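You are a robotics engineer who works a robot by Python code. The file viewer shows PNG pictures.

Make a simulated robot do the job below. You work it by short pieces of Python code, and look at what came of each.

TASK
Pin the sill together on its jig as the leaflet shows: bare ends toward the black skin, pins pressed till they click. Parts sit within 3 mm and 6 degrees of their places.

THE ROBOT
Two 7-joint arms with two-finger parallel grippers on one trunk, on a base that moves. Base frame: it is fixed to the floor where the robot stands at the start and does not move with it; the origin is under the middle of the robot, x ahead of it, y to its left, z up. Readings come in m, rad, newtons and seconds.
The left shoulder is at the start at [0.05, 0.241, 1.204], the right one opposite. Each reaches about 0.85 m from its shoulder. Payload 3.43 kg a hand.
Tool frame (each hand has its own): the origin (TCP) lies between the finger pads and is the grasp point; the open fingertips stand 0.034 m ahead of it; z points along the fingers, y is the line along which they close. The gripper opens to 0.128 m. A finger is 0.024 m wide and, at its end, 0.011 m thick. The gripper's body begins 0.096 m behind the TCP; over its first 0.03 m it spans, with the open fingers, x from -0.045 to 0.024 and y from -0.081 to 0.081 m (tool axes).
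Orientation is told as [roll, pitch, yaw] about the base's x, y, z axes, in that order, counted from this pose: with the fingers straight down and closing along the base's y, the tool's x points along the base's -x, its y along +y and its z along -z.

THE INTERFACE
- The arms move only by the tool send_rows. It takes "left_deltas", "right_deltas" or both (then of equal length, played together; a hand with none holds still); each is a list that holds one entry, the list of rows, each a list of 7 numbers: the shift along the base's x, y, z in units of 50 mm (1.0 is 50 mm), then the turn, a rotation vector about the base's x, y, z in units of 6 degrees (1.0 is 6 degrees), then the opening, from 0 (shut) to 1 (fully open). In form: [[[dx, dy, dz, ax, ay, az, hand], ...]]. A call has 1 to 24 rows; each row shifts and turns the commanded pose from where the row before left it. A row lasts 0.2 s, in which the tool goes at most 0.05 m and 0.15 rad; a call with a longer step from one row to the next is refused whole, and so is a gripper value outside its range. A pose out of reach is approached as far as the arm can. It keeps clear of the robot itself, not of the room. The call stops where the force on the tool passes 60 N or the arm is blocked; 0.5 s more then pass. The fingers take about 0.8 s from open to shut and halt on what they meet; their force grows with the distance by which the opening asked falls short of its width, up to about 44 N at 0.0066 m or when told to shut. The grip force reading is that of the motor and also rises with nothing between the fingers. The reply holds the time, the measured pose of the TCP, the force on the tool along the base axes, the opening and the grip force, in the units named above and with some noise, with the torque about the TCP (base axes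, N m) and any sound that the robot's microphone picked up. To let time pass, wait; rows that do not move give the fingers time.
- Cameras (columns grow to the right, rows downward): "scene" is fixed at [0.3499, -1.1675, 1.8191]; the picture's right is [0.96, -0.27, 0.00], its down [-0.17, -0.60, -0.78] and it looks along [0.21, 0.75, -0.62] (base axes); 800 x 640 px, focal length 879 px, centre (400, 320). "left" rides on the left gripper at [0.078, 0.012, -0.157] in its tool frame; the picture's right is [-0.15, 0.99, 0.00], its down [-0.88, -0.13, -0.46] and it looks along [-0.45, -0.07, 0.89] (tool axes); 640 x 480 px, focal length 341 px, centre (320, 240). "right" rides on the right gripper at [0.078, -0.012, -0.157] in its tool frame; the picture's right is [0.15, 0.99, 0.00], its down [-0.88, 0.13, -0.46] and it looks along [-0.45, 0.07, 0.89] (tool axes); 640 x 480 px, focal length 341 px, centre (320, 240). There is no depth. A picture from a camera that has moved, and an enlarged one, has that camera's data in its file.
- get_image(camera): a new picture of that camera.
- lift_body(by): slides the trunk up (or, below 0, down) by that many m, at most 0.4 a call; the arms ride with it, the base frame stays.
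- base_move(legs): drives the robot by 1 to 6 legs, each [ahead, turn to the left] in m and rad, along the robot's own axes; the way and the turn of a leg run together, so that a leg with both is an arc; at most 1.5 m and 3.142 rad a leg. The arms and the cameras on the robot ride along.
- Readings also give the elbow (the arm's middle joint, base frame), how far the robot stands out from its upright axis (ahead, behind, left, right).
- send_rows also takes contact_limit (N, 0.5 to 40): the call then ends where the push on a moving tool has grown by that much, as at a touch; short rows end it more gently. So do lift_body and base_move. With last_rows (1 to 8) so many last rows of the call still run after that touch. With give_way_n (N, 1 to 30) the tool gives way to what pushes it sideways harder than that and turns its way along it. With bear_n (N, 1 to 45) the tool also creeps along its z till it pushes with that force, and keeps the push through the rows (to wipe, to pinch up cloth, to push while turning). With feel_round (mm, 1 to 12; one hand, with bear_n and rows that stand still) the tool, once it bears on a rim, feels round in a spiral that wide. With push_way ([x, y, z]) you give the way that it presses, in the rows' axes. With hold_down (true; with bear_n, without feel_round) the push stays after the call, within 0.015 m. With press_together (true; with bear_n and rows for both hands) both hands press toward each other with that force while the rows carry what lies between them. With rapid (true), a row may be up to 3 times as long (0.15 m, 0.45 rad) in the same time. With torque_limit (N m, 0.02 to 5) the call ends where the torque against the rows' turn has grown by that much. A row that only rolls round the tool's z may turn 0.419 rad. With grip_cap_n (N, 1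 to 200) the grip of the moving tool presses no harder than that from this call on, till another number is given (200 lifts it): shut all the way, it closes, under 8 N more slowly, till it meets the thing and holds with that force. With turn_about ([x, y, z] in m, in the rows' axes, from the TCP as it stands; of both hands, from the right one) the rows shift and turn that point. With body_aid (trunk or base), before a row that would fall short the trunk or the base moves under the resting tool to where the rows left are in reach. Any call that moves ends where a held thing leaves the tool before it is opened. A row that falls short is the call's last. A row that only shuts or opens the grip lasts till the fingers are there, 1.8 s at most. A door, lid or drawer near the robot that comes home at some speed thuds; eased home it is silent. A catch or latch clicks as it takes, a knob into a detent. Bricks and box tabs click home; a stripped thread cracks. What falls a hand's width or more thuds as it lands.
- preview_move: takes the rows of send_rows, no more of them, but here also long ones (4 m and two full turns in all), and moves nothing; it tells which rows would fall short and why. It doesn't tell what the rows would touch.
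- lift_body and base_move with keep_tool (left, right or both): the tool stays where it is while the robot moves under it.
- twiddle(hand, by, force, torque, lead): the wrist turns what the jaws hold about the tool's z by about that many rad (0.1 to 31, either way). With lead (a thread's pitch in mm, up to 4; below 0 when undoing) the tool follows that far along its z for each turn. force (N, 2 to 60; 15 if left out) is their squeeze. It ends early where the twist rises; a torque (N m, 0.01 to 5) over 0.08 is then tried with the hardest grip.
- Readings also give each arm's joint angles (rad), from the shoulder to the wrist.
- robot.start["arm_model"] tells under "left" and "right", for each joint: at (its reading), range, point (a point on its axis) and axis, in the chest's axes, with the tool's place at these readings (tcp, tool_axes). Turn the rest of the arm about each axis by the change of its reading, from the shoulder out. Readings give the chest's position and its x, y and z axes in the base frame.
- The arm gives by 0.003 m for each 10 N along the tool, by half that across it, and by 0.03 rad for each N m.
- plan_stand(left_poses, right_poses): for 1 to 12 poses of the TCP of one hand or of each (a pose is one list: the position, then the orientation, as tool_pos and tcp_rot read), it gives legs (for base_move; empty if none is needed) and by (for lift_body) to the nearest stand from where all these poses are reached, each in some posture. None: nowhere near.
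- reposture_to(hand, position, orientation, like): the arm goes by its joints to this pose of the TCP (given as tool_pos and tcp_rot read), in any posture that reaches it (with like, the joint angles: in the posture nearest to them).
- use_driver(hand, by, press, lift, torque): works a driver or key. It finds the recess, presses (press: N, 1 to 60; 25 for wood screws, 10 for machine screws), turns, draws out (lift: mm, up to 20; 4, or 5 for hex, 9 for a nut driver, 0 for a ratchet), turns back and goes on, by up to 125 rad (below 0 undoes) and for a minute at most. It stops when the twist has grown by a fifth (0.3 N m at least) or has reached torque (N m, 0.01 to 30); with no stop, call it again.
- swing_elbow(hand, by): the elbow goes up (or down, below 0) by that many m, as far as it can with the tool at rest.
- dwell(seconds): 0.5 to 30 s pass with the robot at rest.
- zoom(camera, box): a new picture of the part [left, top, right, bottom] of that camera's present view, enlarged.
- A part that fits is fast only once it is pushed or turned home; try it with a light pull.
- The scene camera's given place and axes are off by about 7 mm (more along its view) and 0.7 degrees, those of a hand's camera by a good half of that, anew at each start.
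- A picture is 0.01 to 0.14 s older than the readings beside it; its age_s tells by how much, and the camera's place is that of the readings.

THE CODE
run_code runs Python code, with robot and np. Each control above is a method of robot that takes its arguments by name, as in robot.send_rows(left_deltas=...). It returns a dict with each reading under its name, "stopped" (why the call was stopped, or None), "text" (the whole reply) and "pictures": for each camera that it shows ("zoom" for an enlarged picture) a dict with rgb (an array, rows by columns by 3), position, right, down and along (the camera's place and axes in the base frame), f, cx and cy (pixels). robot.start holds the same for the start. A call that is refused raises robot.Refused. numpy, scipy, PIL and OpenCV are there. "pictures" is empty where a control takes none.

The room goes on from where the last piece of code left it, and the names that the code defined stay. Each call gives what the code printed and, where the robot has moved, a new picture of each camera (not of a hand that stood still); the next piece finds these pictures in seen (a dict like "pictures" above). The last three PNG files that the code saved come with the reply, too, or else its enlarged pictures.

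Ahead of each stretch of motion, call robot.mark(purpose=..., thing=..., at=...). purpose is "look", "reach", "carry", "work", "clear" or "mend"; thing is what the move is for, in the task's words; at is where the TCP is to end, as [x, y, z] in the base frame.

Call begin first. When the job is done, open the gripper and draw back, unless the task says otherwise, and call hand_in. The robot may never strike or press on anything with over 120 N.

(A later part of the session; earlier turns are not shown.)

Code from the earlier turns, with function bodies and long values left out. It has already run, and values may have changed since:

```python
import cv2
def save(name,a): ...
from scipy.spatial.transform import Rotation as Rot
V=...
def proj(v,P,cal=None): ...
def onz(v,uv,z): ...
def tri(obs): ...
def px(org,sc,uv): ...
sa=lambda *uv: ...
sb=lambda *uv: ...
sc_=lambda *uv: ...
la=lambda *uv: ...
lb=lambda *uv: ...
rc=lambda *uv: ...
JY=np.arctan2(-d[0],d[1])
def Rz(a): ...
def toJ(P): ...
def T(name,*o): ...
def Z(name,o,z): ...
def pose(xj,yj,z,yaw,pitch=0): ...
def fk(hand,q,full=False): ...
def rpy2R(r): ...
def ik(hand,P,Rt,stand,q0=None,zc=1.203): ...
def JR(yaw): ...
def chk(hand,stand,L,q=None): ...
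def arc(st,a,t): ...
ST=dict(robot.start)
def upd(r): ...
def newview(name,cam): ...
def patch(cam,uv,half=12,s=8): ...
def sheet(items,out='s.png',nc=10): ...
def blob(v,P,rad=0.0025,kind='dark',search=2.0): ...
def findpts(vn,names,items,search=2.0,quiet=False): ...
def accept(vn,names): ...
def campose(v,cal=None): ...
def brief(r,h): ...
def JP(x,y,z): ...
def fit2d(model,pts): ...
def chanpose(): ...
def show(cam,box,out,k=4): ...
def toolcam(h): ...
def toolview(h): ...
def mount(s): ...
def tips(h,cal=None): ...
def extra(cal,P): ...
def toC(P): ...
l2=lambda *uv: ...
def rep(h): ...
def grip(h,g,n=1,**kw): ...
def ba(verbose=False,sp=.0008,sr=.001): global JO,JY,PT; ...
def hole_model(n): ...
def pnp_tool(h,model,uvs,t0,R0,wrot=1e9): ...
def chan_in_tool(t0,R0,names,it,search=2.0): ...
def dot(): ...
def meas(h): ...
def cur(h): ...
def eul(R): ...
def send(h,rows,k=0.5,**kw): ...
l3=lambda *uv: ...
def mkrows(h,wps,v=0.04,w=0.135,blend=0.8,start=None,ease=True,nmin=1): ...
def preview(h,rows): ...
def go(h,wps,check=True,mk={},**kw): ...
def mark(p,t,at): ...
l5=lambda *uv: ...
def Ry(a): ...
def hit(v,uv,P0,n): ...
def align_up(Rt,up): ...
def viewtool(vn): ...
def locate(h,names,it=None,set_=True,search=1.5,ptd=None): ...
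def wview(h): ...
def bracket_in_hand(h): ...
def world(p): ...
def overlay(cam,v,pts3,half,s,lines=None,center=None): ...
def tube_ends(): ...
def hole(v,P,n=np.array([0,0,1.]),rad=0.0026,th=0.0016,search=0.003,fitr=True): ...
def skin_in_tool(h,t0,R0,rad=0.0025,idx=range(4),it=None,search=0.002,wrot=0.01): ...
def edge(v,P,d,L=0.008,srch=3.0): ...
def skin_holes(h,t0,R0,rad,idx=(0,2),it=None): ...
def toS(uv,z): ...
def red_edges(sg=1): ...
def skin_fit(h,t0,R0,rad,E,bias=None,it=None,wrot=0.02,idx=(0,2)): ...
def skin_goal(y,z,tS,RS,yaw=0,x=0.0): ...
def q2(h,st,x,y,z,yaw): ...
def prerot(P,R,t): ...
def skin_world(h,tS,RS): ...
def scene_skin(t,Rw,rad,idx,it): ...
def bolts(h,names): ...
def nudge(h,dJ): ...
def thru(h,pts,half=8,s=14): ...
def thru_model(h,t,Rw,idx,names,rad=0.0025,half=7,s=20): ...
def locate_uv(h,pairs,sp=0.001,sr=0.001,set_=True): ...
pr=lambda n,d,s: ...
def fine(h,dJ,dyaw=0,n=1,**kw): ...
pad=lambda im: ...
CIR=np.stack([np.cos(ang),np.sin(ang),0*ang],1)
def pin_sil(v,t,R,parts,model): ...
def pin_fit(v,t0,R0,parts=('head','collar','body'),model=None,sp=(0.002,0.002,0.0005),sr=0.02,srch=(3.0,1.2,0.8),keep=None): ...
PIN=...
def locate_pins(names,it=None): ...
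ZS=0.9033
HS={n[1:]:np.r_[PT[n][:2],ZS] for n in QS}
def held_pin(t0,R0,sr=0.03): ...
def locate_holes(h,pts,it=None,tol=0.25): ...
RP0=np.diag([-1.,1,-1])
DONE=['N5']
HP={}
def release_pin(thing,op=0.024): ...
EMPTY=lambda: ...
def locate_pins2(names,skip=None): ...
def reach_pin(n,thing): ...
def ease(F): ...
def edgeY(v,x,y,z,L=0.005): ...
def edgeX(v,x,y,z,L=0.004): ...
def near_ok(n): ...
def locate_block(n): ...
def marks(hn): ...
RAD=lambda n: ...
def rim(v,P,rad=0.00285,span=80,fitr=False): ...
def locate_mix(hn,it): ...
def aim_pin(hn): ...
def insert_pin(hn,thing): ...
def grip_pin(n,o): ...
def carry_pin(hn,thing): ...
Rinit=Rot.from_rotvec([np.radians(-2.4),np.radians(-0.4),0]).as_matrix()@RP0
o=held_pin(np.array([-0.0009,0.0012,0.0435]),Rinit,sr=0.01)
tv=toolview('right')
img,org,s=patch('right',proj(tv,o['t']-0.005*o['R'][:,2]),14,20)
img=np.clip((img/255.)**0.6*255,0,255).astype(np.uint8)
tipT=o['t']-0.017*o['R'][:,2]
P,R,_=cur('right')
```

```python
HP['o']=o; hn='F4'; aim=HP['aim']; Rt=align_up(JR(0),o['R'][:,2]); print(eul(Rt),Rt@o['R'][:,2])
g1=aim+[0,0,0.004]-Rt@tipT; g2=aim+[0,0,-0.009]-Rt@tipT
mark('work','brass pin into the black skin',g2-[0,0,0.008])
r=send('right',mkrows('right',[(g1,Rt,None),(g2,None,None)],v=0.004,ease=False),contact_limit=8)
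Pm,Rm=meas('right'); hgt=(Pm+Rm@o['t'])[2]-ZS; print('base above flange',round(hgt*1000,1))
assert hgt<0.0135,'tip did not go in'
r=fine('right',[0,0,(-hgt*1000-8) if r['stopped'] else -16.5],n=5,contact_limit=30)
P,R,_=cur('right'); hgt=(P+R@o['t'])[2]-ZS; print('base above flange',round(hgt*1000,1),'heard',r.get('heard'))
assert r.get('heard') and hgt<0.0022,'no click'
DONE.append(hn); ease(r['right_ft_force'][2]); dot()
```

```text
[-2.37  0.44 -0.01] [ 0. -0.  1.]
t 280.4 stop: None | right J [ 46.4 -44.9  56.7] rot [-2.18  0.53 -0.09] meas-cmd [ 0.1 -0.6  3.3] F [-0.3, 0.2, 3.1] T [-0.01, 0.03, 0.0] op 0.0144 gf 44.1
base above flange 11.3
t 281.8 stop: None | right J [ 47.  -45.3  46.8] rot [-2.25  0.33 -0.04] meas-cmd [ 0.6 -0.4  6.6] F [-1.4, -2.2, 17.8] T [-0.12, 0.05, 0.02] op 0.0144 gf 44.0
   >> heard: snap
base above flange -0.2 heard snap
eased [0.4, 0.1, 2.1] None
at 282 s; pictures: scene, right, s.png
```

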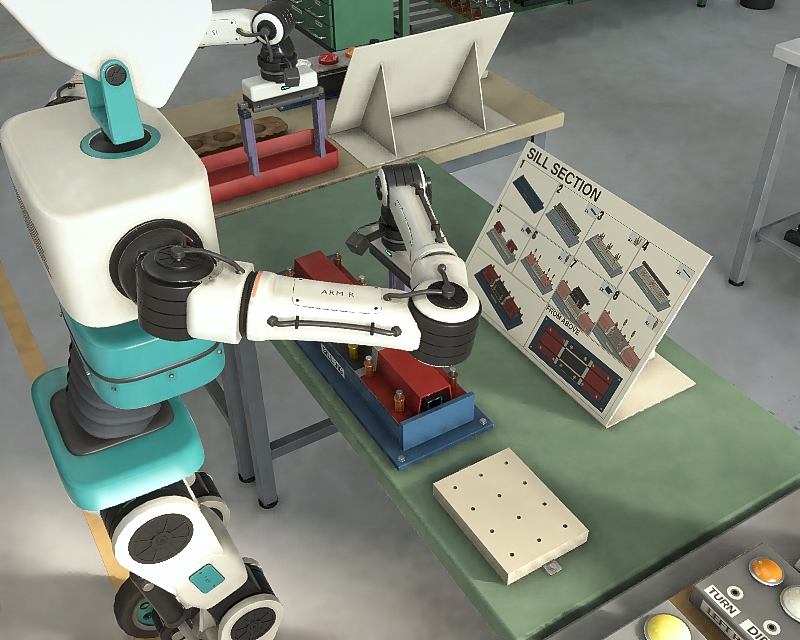

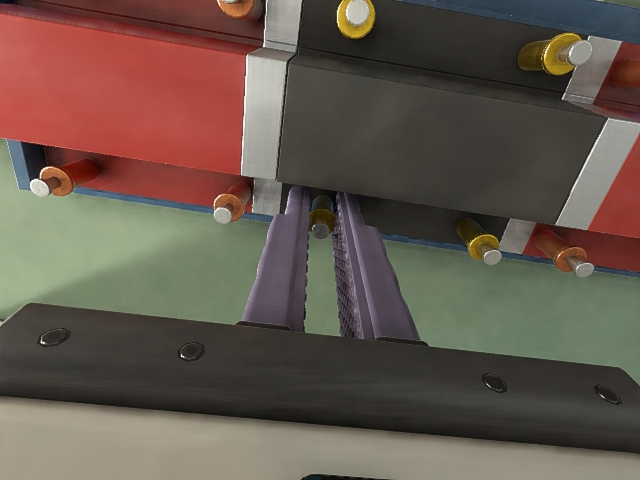

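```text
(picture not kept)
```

```python
stand=tuple(ST['robot x, y, heading']); q0=np.array(ST['right_joint angles'])
def occl(tg):
    q,e=ik('right',JP(*tg),JR(0),stand,q0); Pq,Rq,pts=fk('right',q,True); ch=[world(p) for p in (pts[1],pts[3],pts[5],Pq+[0,0,0.1])]
    S=np.vstack([np.linspace(a,b,15) for a,b in zip(ch[:-1],ch[1:])]); p,_=campose(V['S0']); m=[]
    for n in HS:
        d=HS[n]+[0,0,0.02]-p; d/=np.linalg.norm(d); m.append(np.linalg.norm(np.cross(S-p,d),axis=1).min())
    return round(e,1),np.round(q,2),round(min(m),3)
for tg in [(-60,-480,1.05),(-80,-550,1.05),(-120,-520,1.08),(-100,-580,1.08),(-30,-300,1.25),(-140,-560,1.05)]: print(tg,occl(tg))
dot()
```

```text
(-60, -480, 1.05) (np.float64(0.0), array([ 1.57,  1.71, -1.31,  1.7 ,  1.61, -1.83, -0.01]), np.float64(0.011))
(-80, -550, 1.05) (np.float64(0.0), array([ 1.56,  1.73, -1.3 ,  1.48,  1.55, -1.83, -0.26]), np.float64(0.018))
(-120, -520, 1.08) (np.float64(0.0), array([ 1.62,  1.84, -1.25,  1.67,  1.59, -1.95, -0.18]), np.float64(0.009))
(-100, -580, 1.08) (np.float64(0.0), array([ 1.59,  1.72, -1.21,  1.36,  1.48, -1.94, -0.39]), np.float64(0.019))
(-30, -300, 1.25) (np.float64(6.3), array([ 2.92,  1.06, -2.37,  1.69,  2.17, -1.96,  0.49]), np.float64(0.008))
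(-140, -560, 1.05) (np.float64(0.0), array([ 1.58,  1.9 , -1.31,  1.57,  1.57, -1.84, -0.34]), np.float64(0.021))
at 282 s; pictures: s.png
```

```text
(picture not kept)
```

```python
release_pin('brass pin')
P,R,_=cur('right'); tgt=JP(-10,-70,1.15)
mark('clear','finished sill',tgt)
r=go('right',[(np.r_[P[:2],1.005],None,None,0.03),(tgt,JR(-8),0.128)])
newview('RF','right'); show('right',[120,40,640,240],'a.png',3);
```

```text
t 283.2 stop: None | right J [ 46.7 -45.4  46.6] rot [-2.21  0.54 -0.07] meas-cmd [-1.  -0.5 -0.7] F [0.3, -0.3, -0.4] T [0.01, 0.0, -0.01] op 0.0246 gf 0.0
   >> left_mean force: [-0.29, 0.21, 0.08]
   >> right_mean force: [-0.15, 0.29, 0.92]
8 rows; every row is in reach
t 285.3 stop: None | right J [ -9.8 -70.3 250.1] rot [ 0.03 -0.   -8.12] meas-cmd [ 0.5 -0.5 -0.2] F [0.6, -0.2, 0.9] T [0.01, 0.03, 0.01] op 0.128 gf 0.0
at 285 s; pictures: scene, right, a.png
```

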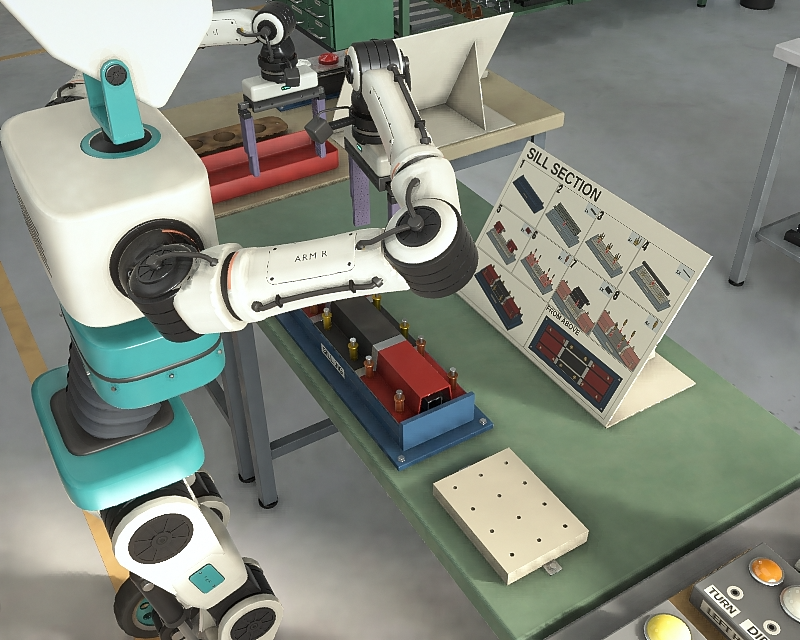

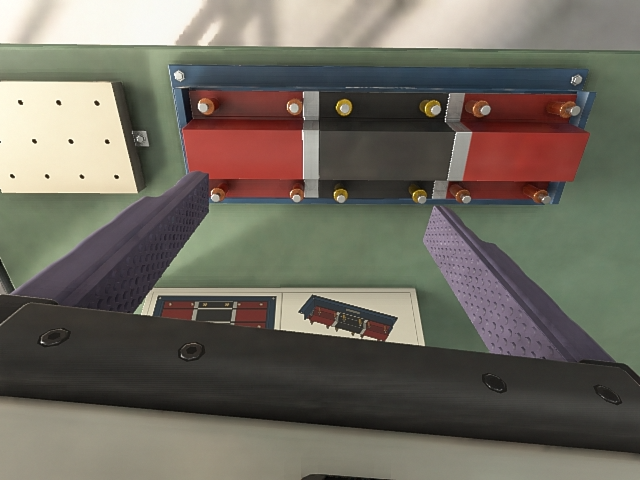

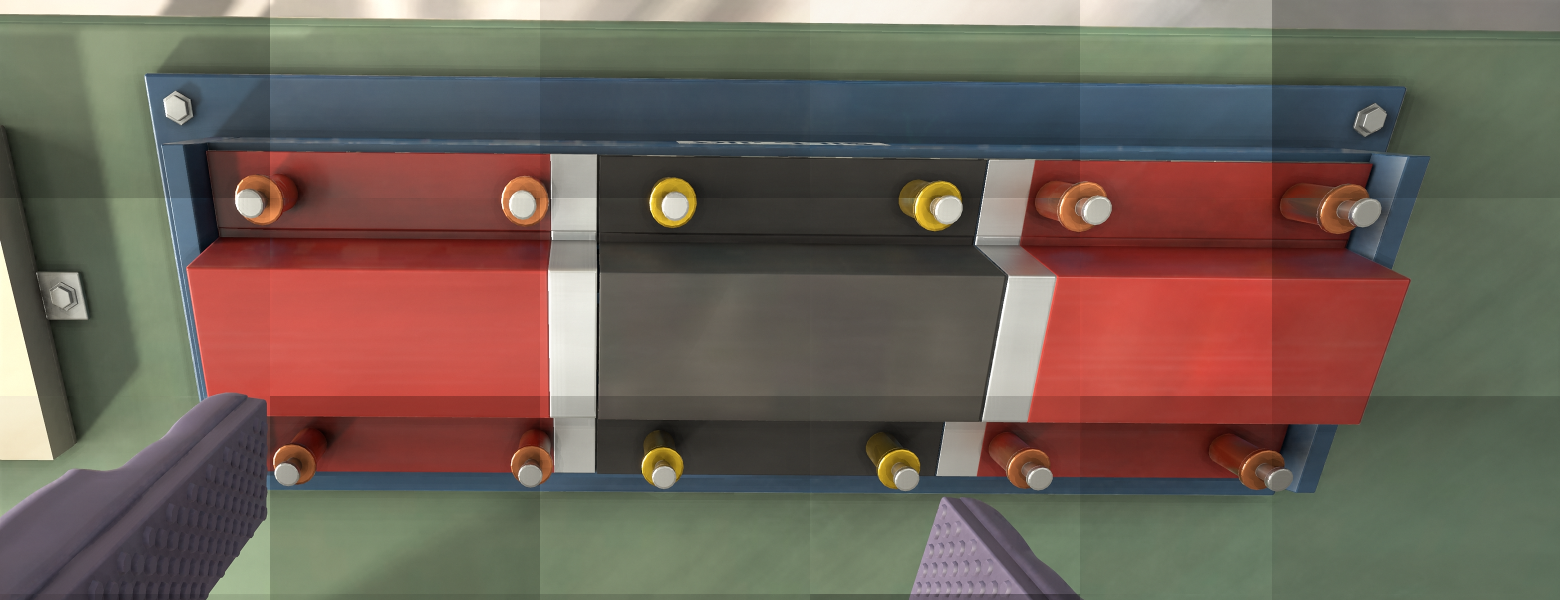

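```python
it=[]
for n in sorted(HS):
    o=pin_fit(V['RF'],HS[n],Rz(JY),parts=('head','collar'),sr=0.0005,sp=(0.002,0.002,0.00005)); s_='%s top view off %s'%(n,np.round((o['t']-HS[n])@Rz(JY)*1000,1)[:2])
    if n in ('N3','N4','N5','N6','F4','F5','F6'):
        o2=pin_fit(V['S0'],HS[n],Rz(JY),parts=('head','collar'),sr=0.0005,sp=(0.002,0.002,0.00005),srch=(1.5,0.8,0.5))
        Pc=tri([(V['RF'],proj(V['RF'],o['t']+[0,0,0.03])),(V['S0'],proj(V['S0'],o2['t']+[0,0,0.03]))]); s_+=' 3D off %s'%np.round((Pc-HS[n]-[0,0,0.03])@Rz(JY)*1000,1)
    print(s_)
show('scene',[300,290,500,470],'a.png',5);
```

```text
F1 top view off [1.5 2.1]
F2 top view off [1.5 1.4]
F3 top view off [1.9 1.2]
F4 top view off [1.6 0.2] 3D off [0.9 0.1 1.8]
F5 top view off [1.4 0.6] 3D off [0.7 0.7 1.5]
F6 top view off [1.4 0.1] 3D off [0.6 0.7 1.8]
N1 top view off [0.9 1.1]
N2 top view off [0.9 1. ]
N3 top view off [1.1 1.2] 3D off [0.9 1.3 0.2]
N4 top view off [0.7 0.4] 3D off [0.4 0.4 0.4]
N5 top view off [0.7 0.2] 3D off [0.3 0.3 0.6]
N6 top view off [ 1.  -0.1] 3D off [0.6 0.3 0.7]
at 285 s; pictures: a.png
```

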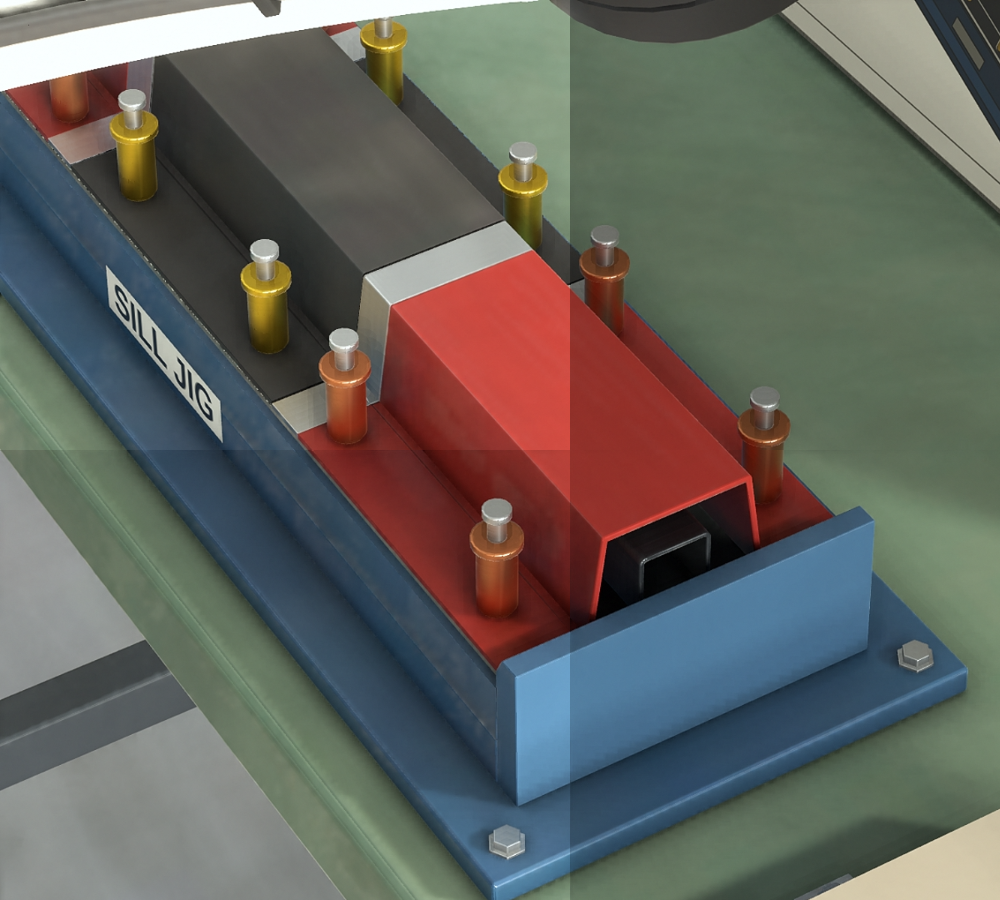

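```python
it=[]
for n in ['N4','N5','N6','F4','F5','F6']:
    v=V['S0']; img,org,s=patch('scene',proj(v,HS[n]+[0,0,0.02]),17,9); img=np.clip((img/255.)**0.7*255,0,255).astype(np.uint8)
    for m,nr,nm in pin_sil(v,HS[n],Rz(JY),('head','collar','body'),PIN)[::2]:
        q=(proj(v,Rz(JY)@m+HS[n])-org)*s-0.5; cv2.circle(img,(int(round(q[0])),int(round(q[1]))),1,(0,255,0),-1)
    it.append((n,img))
sheet(it,'a.png',nc=3)
```

```text
at 285 s; pictures: a.png
```

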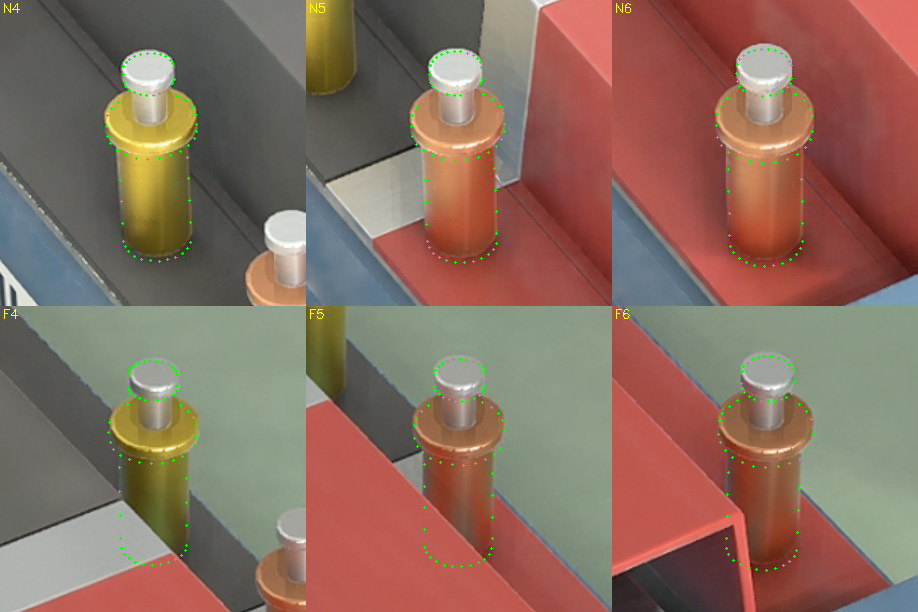

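Request:
hand_in()

```text
Handed in.
```

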